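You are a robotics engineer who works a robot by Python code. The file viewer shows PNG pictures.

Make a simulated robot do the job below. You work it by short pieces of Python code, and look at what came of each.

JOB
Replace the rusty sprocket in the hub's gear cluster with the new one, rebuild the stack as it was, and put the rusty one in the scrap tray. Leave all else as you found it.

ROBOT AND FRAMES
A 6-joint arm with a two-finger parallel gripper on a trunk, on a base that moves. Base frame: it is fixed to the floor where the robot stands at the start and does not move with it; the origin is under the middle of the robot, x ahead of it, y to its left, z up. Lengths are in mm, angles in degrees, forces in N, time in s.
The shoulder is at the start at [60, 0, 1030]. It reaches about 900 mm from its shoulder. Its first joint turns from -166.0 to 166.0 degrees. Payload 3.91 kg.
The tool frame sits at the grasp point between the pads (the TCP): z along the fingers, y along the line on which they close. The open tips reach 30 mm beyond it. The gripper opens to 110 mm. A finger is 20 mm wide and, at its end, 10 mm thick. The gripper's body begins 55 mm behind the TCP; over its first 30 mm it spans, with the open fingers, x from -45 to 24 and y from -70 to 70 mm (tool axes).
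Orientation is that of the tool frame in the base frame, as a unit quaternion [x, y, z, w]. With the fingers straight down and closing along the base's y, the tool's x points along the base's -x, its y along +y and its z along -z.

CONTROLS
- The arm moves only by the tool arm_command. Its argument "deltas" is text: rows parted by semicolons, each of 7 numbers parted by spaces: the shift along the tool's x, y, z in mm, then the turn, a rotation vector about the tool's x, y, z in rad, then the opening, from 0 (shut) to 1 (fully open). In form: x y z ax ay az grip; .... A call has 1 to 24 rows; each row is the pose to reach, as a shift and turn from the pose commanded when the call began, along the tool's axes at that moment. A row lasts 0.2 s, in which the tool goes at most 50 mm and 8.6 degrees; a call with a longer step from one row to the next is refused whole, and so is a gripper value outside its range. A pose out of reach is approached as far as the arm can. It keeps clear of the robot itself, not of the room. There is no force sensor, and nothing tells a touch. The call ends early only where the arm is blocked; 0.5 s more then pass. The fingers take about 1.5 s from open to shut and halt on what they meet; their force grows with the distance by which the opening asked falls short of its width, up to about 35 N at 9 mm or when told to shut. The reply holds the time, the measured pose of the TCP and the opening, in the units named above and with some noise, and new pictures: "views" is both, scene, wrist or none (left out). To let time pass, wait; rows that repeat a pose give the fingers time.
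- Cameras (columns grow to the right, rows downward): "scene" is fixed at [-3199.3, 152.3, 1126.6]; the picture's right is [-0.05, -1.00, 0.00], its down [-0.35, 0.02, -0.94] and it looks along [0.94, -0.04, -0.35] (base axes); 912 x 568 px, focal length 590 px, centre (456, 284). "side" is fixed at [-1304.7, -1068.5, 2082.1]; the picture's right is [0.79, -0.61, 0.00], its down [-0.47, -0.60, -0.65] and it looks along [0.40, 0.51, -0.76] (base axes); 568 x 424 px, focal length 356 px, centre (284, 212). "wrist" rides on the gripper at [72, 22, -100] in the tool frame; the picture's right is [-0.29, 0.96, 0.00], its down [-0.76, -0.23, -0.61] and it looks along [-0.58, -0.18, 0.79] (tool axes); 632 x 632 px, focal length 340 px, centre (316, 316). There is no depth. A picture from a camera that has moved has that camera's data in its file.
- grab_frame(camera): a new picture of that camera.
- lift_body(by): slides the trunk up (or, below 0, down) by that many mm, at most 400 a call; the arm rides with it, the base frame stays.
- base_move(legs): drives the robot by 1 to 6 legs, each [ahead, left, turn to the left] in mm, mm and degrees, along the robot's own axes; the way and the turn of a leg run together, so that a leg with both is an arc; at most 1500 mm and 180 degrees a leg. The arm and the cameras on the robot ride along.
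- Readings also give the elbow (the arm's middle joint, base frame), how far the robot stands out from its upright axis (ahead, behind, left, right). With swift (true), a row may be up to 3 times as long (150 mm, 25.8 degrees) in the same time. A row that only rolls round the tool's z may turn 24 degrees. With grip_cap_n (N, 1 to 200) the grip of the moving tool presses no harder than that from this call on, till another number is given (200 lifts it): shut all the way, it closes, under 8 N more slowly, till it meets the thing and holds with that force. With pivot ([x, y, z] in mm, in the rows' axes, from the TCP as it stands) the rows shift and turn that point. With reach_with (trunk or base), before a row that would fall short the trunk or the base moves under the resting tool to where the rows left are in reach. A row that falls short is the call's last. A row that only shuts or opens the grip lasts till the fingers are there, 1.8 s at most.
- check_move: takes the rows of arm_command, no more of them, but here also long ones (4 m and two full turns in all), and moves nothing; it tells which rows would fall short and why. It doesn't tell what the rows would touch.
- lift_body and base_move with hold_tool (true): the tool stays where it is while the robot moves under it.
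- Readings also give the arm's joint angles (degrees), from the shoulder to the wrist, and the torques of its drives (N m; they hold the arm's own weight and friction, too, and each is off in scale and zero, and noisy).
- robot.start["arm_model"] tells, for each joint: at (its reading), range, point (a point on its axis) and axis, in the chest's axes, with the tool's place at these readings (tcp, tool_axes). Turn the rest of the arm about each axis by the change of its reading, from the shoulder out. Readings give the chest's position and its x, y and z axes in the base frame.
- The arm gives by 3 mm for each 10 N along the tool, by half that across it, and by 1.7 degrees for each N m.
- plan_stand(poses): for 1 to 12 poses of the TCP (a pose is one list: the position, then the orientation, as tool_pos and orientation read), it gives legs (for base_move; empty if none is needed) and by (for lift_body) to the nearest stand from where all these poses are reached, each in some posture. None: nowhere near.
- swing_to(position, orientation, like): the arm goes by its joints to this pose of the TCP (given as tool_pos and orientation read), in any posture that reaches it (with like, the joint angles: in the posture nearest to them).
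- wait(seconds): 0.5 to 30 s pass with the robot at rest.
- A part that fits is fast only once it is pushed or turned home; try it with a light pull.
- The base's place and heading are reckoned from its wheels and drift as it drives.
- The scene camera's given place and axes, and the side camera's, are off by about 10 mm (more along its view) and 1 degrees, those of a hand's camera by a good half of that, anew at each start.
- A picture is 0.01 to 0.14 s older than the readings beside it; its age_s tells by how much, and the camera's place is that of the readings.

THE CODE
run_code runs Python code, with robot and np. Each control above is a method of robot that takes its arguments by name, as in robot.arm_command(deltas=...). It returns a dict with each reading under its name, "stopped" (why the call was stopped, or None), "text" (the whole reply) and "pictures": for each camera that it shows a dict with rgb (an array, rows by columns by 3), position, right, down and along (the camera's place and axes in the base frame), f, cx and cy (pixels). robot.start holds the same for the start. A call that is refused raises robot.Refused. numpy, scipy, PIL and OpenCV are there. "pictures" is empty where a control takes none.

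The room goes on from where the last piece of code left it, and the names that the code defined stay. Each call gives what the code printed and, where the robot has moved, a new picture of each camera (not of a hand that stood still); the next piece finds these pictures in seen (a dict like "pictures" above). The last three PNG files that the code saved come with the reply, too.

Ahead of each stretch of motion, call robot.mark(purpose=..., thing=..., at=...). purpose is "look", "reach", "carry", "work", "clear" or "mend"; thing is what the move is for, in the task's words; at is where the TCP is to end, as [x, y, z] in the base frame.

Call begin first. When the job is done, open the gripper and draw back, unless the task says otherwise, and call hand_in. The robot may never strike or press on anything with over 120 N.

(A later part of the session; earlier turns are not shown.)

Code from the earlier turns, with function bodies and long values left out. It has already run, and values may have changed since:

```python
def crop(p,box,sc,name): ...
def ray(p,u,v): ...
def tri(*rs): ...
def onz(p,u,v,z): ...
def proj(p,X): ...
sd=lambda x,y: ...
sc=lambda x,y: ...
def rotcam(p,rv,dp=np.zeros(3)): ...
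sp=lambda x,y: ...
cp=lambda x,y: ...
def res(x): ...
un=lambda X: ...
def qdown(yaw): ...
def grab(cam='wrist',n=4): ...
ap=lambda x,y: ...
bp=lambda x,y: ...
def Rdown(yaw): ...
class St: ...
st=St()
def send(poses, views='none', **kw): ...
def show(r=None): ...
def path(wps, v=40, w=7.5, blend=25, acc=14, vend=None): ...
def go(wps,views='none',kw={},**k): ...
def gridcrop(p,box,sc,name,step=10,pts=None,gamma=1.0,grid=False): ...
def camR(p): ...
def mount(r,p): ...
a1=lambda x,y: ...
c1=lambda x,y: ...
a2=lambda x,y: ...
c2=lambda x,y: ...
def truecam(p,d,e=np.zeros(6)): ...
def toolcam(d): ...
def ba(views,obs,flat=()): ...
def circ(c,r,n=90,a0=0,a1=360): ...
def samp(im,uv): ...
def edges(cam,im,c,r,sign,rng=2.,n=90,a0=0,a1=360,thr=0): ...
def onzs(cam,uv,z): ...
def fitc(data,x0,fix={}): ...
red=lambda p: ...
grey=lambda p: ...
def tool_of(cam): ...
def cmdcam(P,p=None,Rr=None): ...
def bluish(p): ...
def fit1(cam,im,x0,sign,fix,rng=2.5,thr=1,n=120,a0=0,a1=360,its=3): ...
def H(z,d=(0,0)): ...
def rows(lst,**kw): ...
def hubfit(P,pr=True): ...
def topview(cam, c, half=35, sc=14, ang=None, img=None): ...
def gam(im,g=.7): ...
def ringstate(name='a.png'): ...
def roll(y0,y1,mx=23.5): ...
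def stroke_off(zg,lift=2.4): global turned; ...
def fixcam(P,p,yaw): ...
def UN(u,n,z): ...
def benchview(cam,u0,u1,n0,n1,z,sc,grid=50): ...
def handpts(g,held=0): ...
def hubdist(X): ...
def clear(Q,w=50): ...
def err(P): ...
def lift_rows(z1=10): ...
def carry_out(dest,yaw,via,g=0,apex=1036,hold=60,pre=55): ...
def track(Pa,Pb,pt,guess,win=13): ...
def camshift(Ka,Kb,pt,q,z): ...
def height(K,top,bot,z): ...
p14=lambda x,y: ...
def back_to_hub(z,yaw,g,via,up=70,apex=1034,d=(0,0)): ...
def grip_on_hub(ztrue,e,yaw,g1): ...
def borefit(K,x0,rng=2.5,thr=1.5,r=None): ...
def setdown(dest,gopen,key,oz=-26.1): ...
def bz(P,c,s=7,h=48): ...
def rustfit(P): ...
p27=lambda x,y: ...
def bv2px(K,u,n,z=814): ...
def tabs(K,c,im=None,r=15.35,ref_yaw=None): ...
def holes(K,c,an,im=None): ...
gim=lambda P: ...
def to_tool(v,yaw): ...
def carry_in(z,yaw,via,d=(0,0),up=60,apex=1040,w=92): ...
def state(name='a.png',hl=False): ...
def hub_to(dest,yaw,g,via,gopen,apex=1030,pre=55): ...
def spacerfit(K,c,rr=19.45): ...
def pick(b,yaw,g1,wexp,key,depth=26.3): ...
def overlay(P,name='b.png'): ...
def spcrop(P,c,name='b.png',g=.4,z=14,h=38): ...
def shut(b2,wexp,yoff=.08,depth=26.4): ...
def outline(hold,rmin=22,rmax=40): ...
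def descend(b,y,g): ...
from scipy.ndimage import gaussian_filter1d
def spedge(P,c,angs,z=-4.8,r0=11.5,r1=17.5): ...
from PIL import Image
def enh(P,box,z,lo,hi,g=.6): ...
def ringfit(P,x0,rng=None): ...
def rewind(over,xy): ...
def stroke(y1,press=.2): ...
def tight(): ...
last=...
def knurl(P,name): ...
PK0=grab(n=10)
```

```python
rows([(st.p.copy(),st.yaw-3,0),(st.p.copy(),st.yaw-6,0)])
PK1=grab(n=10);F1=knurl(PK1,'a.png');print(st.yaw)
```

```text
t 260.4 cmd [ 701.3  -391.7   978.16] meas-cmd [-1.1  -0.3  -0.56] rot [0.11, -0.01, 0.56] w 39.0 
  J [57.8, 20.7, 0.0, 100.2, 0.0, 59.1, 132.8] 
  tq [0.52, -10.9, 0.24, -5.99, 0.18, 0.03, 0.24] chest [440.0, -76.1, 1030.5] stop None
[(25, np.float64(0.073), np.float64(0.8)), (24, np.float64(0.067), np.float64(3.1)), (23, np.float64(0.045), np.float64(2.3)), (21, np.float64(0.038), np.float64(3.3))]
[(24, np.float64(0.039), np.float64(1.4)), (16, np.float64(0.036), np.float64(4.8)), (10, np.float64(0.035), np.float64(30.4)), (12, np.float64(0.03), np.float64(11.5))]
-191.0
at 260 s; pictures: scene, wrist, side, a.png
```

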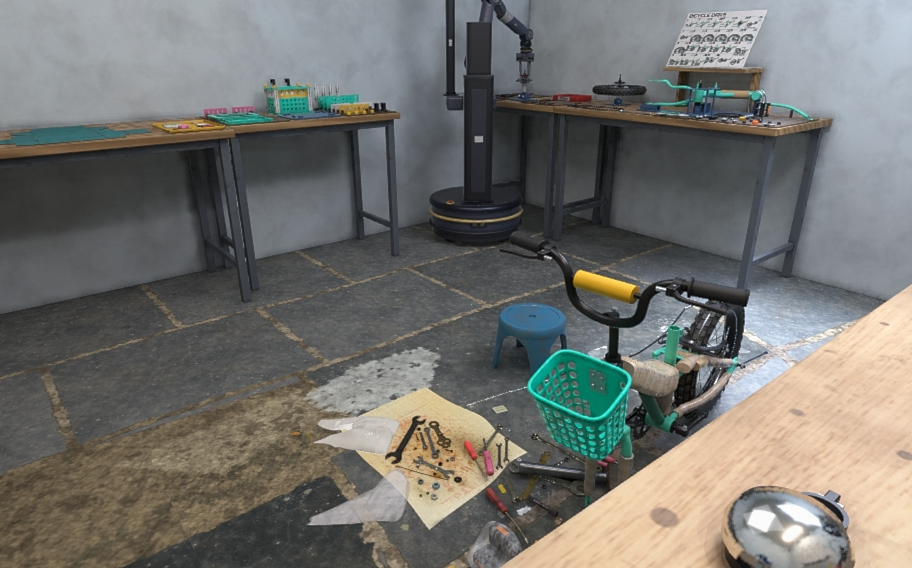

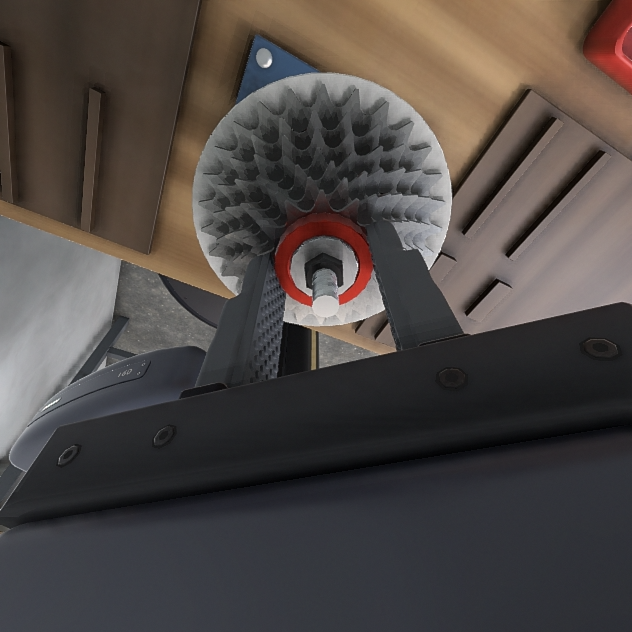

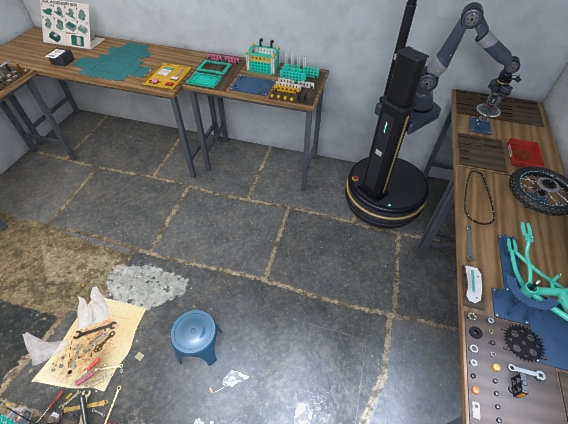

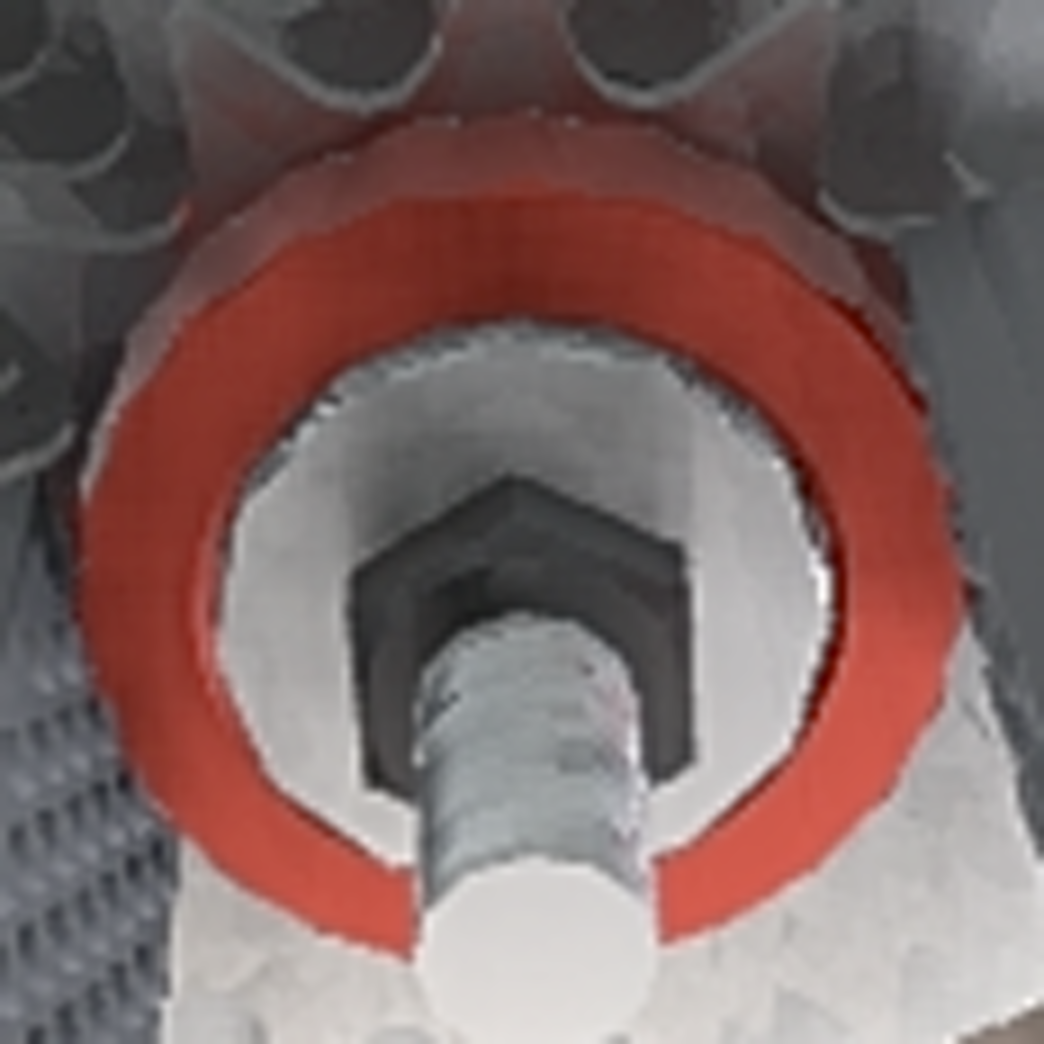

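```python
p=st.p.copy()
robot.mark(purpose="work",thing="lock ring",at=(p+[0,0,2.6]).round(1).tolist())
rows([(p+[0,0,1.3],st.yaw,0),(p+[0,0,2.6],st.yaw,0)])
P=ringstate()
```

```text
t 260.9 cmd [ 701.3  -391.7   980.76] meas-cmd [-1.1  -0.3  -3.06] rot [0.24, 0.09, 0.33] w 38.6 
  J [57.8, 20.6, 0.0, 100.3, 0.1, 59.1, 132.9] 
  tq [0.23, -14.48, 0.22, -6.2, 0.02, 0.86, 0.09] chest [441.7, -76.3, 1029.2] stop None
disc [ 700.86 -391.62  917.16   63.19] 0.07 101
ring [ 700.62 -391.53  956.53   19.94] 0.11 109 ring over disc 39.36 in hand -24.23
at 261 s; pictures: scene, wrist, side, a.png
```

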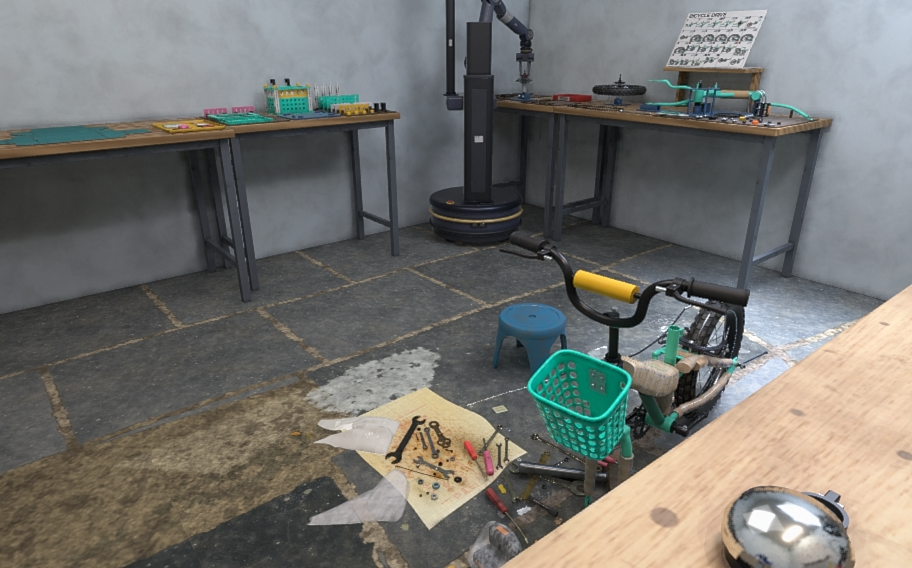

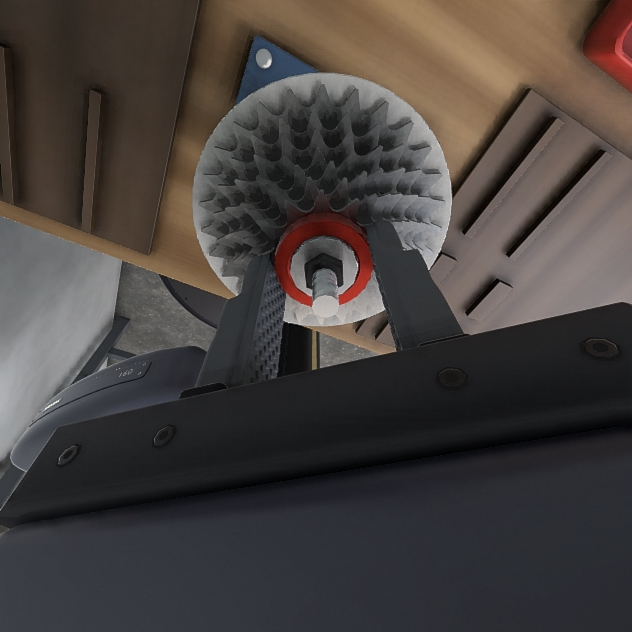

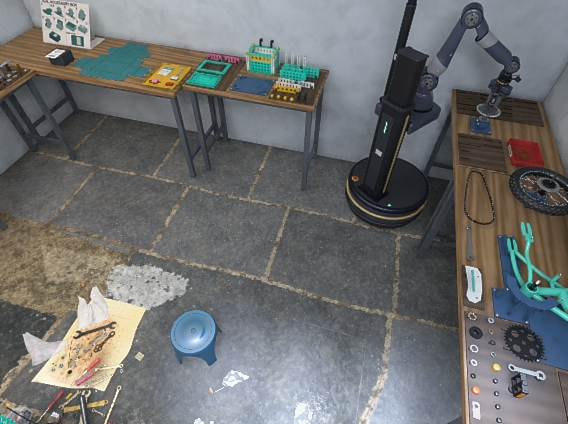

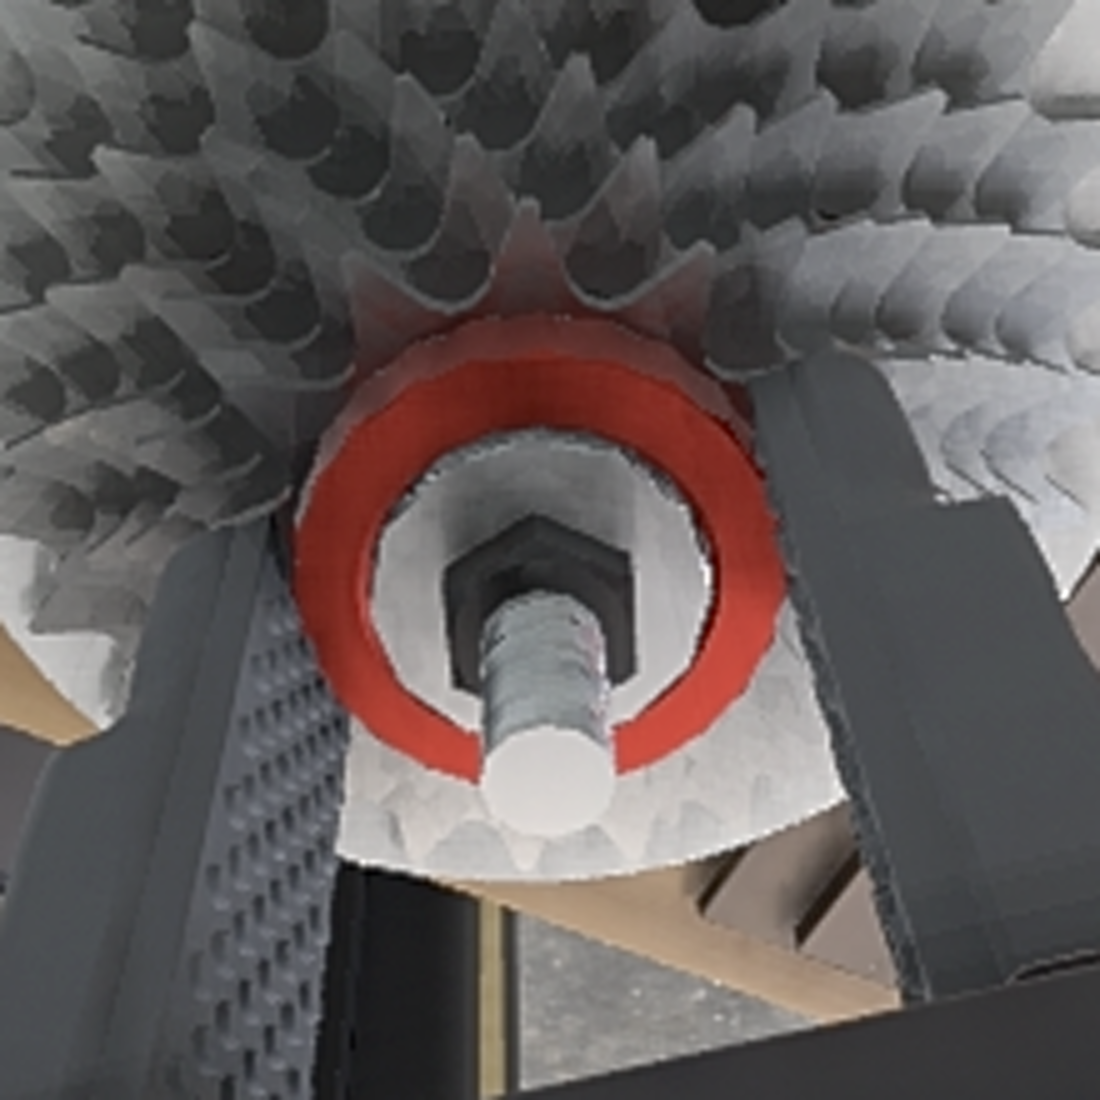

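```python
p=st.p.copy();y=st.yaw
dest=UN(300,690,1120)
robot.mark(purpose="clear",thing="lock ring",at=dest.round(1).tolist())
rows([(p+[0,0,-1.5],y,52)])
PR=grab(n=6);FR=knurl(PR,'c.png')
wp=[(np.r_[p[:2],1045],y,80),(dest,y,100)]
k=dict(blend=[25],w=8.3,acc=12)
Q=path(wp,**k);print(len(Q),np.array(clear(Q,100)).T)
go(wp,**k)
P=grab(n=6);K=cmdcam(P)
c0=proj(K,H(940)[None])[0].astype(int)
gridcrop(P,(max(c0[0]-100,0),max(c0[1]-100,0),c0[0]+100,c0[1]+100),5,'a.png',gamma=.7)
Image.fromarray(P['rgb']).resize((1264,1264),Image.BICUBIC).save('b.png')
```

```text
t 261.7 cmd [ 701.3  -391.7   979.26] meas-cmd [-2.3   0.7  -0.86] rot [0.24, 0.09, 0.33] w 51.8 
  J [57.9, 20.5, 0.0, 100.2, 0.1, 59.3, 132.9] 
  tq [0.34, -11.56, 0.02, -5.52, 0.09, 0.15, -0.04] chest [441.3, -75.9, 1029.4] stop None
[(24, np.float64(0.096), np.float64(2.2)), (25, np.float64(0.041), np.float64(1.3)), (23, np.float64(0.04), np.float64(3.5)), (11, np.float64(0.033), np.float64(32.5))]
[(24, np.float64(0.037), np.float64(1.6)), (12, np.float64(0.035), np.float64(11.8)), (9, np.float64(0.03), np.float64(14.2)), (10, np.float64(0.029), np.float64(28.5))]
8 [[ 59  74  99 130 157 177 190 194]
 [ 20  30  46  61  82 101 114 118]
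 [294 294 294 298 306 313 316 318]]
t 264.3 cmd [ 655.2  -369.88 1120.  ] meas-cmd [-0.5   1.58  0.1 ] rot [0.25, 0.21, 0.33] w 100.0 
  J [62.4, 4.9, 0.0, 91.8, -0.1, 83.4, 128.4] 
  tq [0.76, -7.99, 0.08, -6.75, 0.07, 0.06, -0.12] chest [441.4, -76.1, 1031.2] stop None
at 264 s; pictures: scene, wrist, side, c.png, a.png, b.png
```

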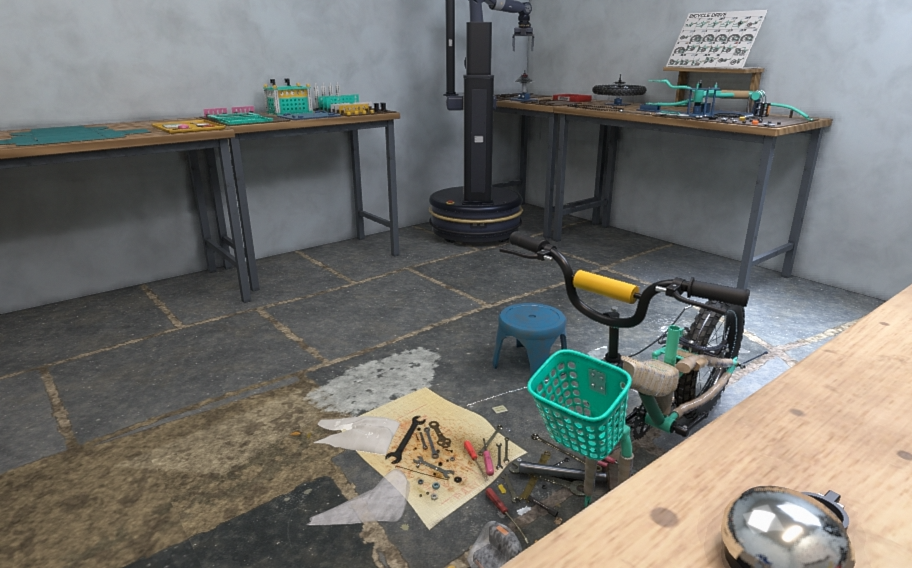

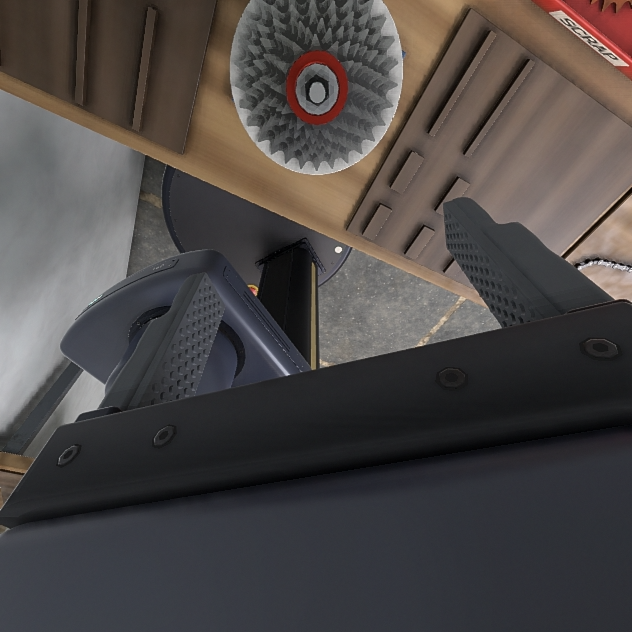

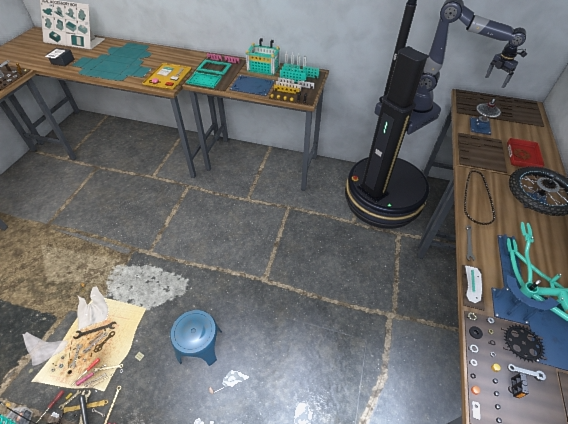

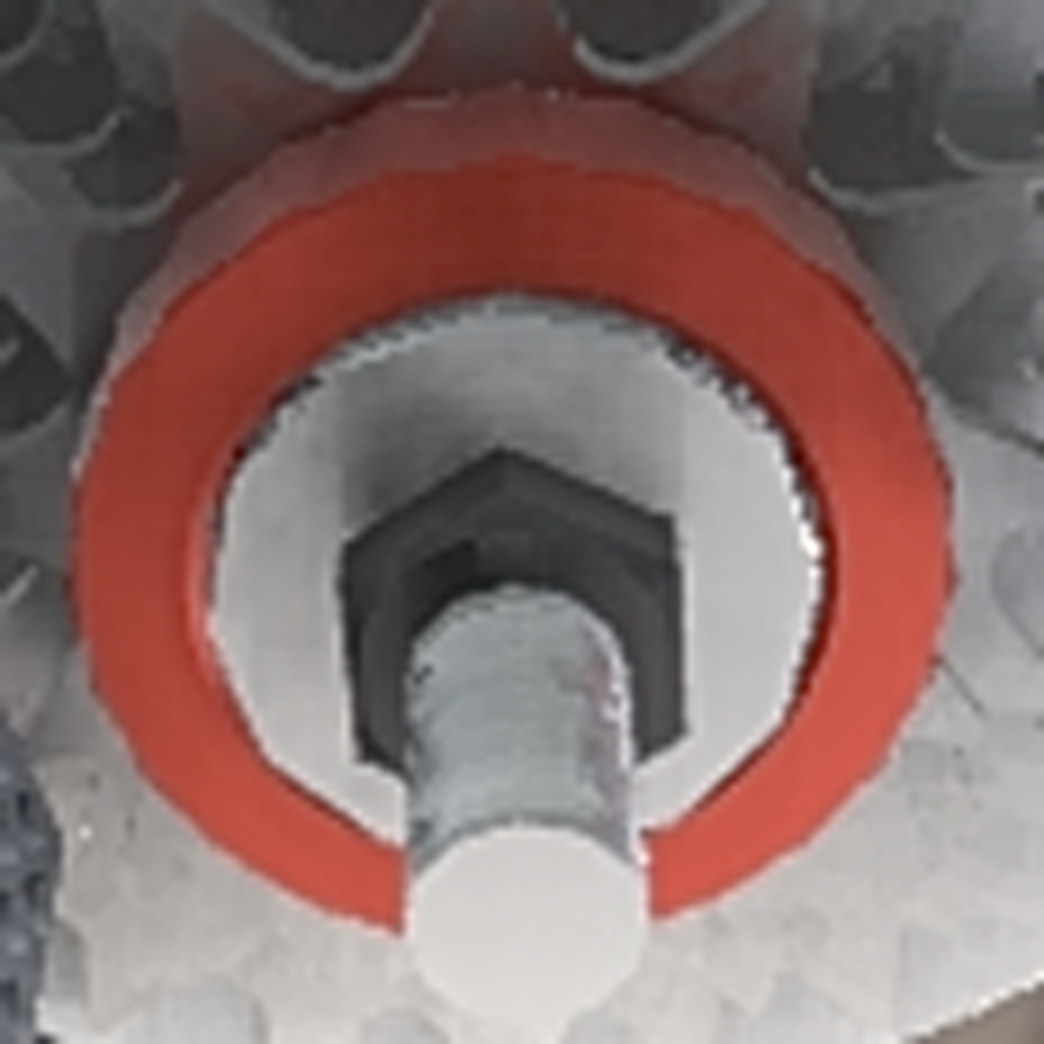

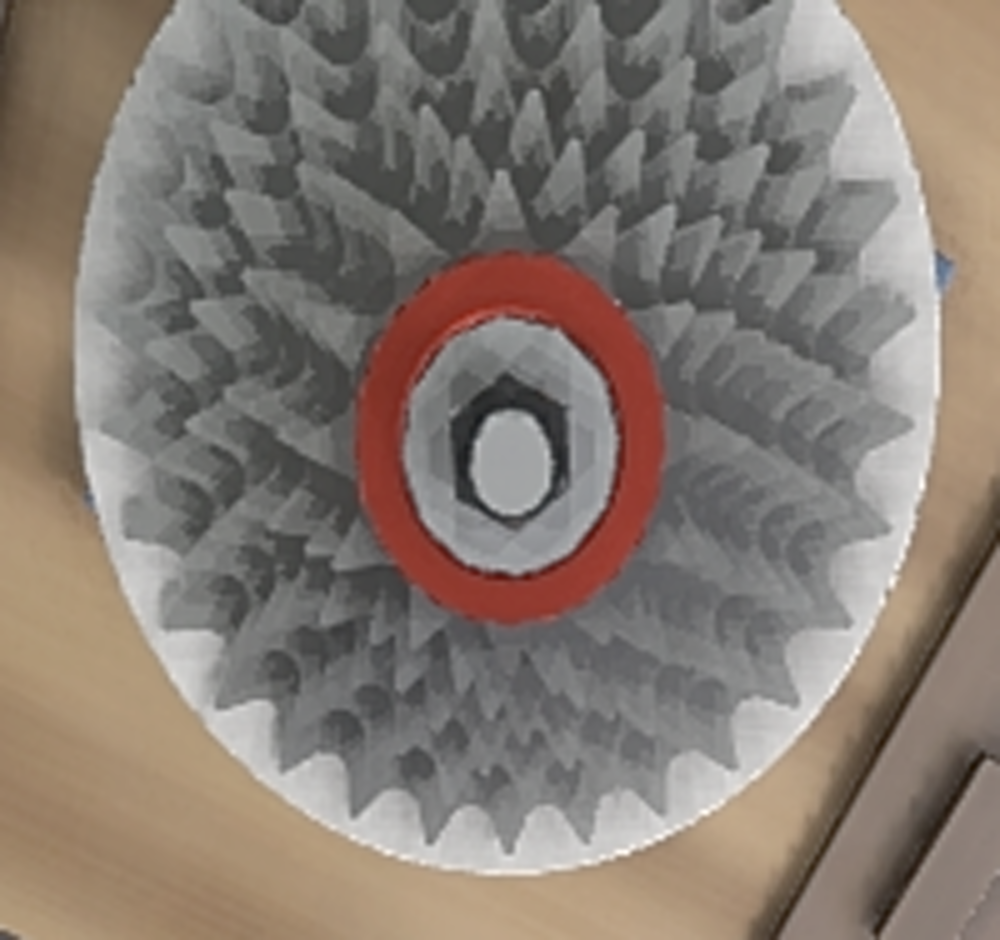

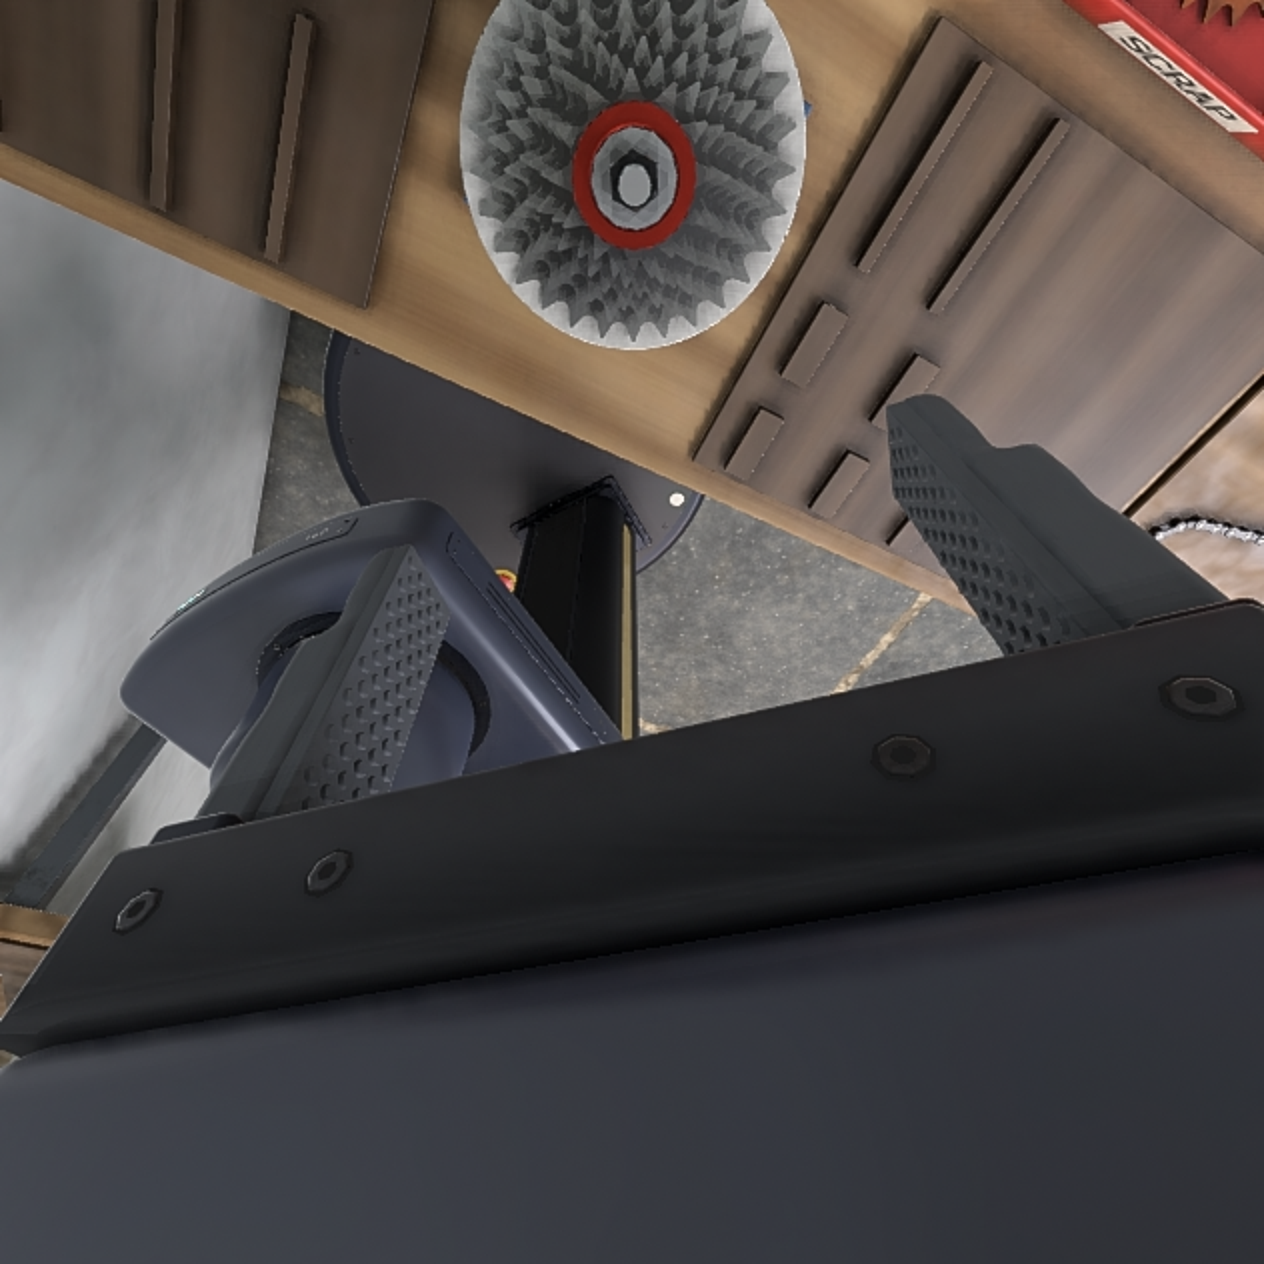

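```python
s0=robot.start['pictures'];print(list(s0))
S=grab('side',n=6);C=grab('scene',n=6)
def pair(a,b,box,z,name,vert=False):
    A=[np.array(Image.fromarray(x[box[1]:box[3],box[0]:box[2]]).resize(((box[2]-box[0])*z,(box[3]-box[1])*z),Image.BICUBIC)) for x in (a,b)]
    Image.fromarray(np.vstack(A) if vert else np.hstack(A)).save(name)
if 'side' in s0: pair(s0['side']['rgb'],S['rgb'],(440,80,568,300),5,'a.png')
pair(s0['scene']['rgb'],C['rgb'],(480,50,840,140),4,'b.png',True)
```

```text
['scene', 'wrist', 'side']
at 264 s; pictures: a.png, b.png
```

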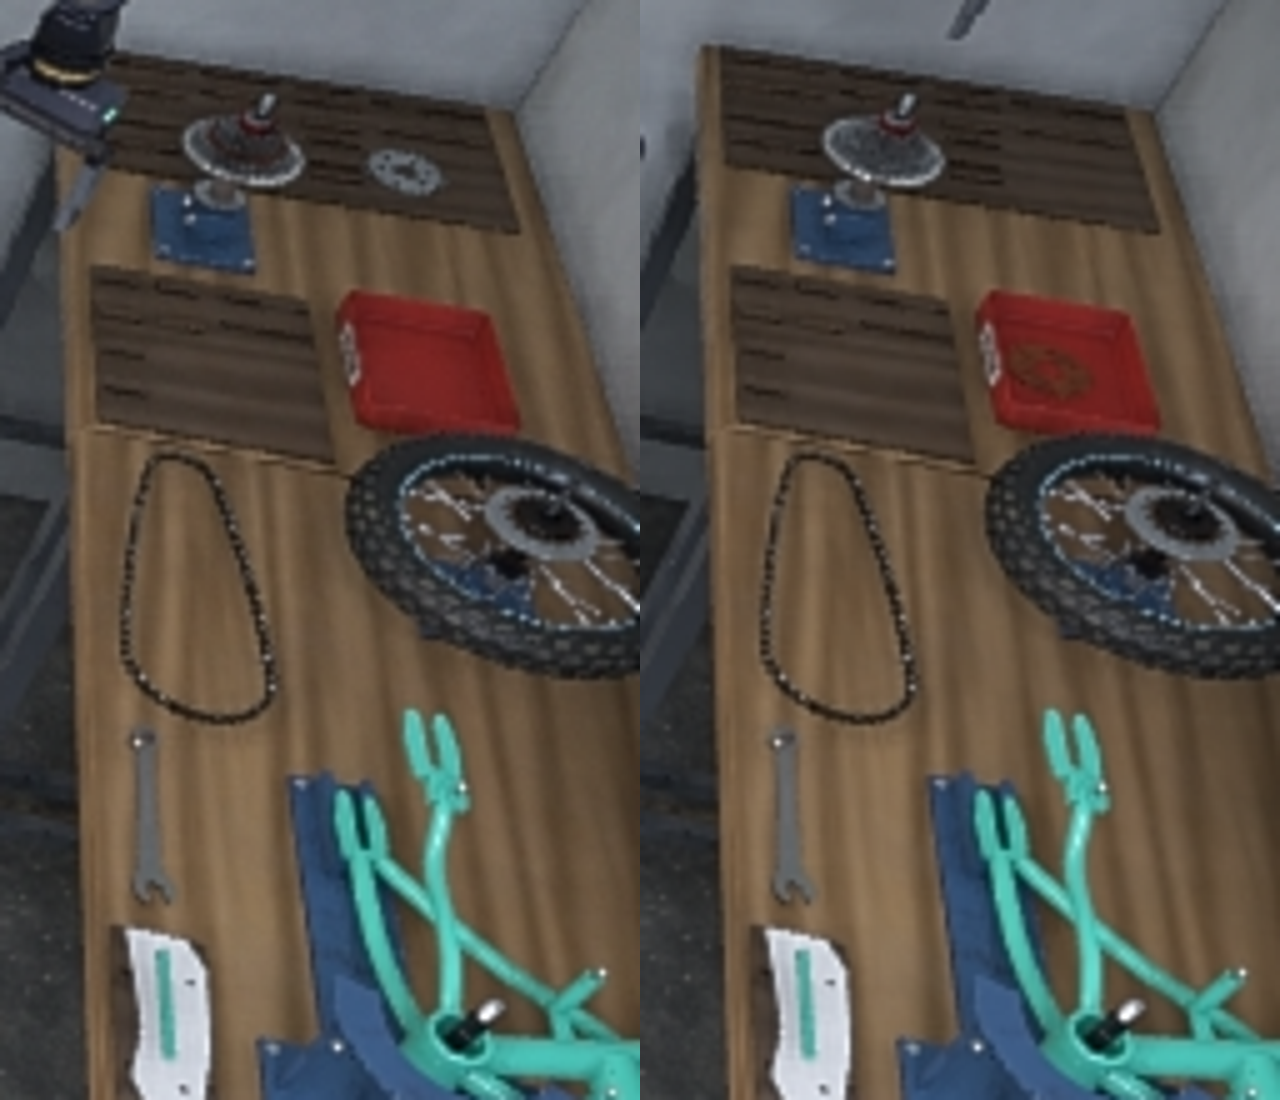

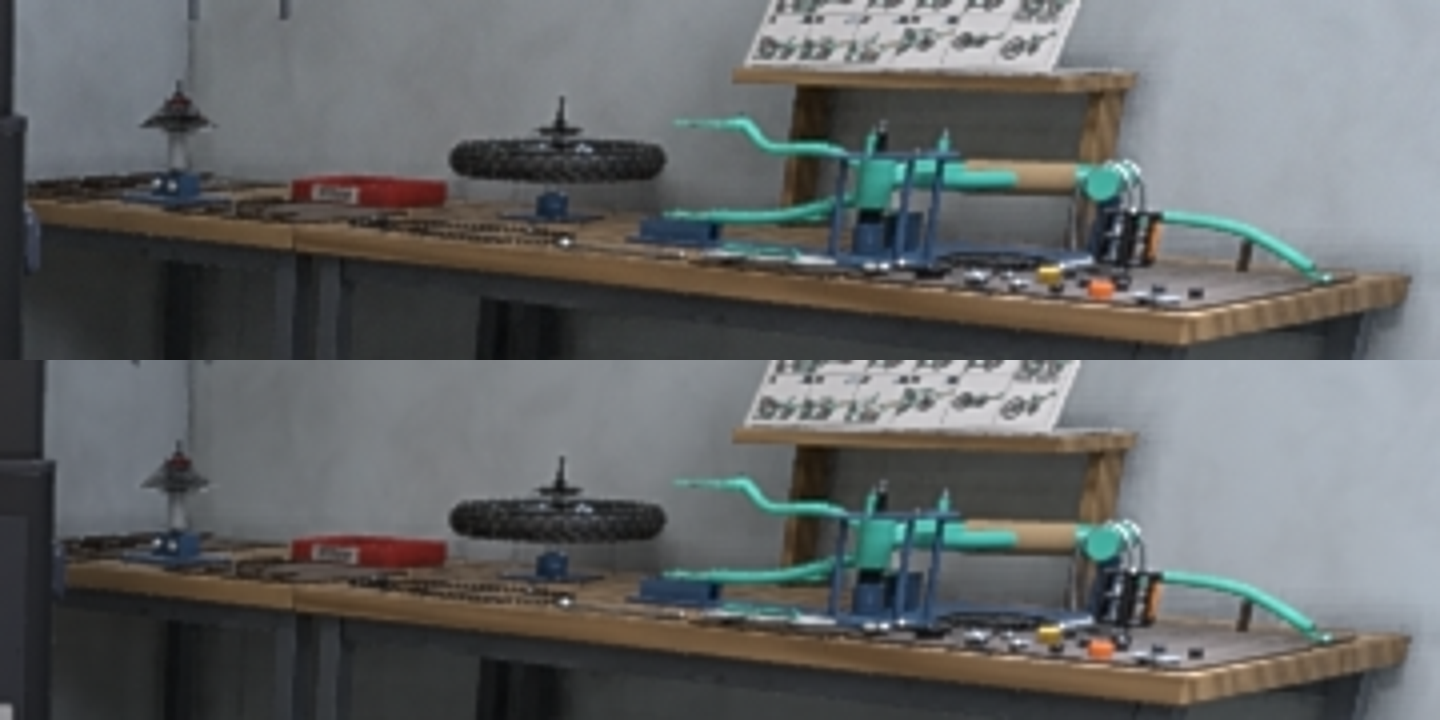

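Request:
hand_in()

```text
Handed in.
```

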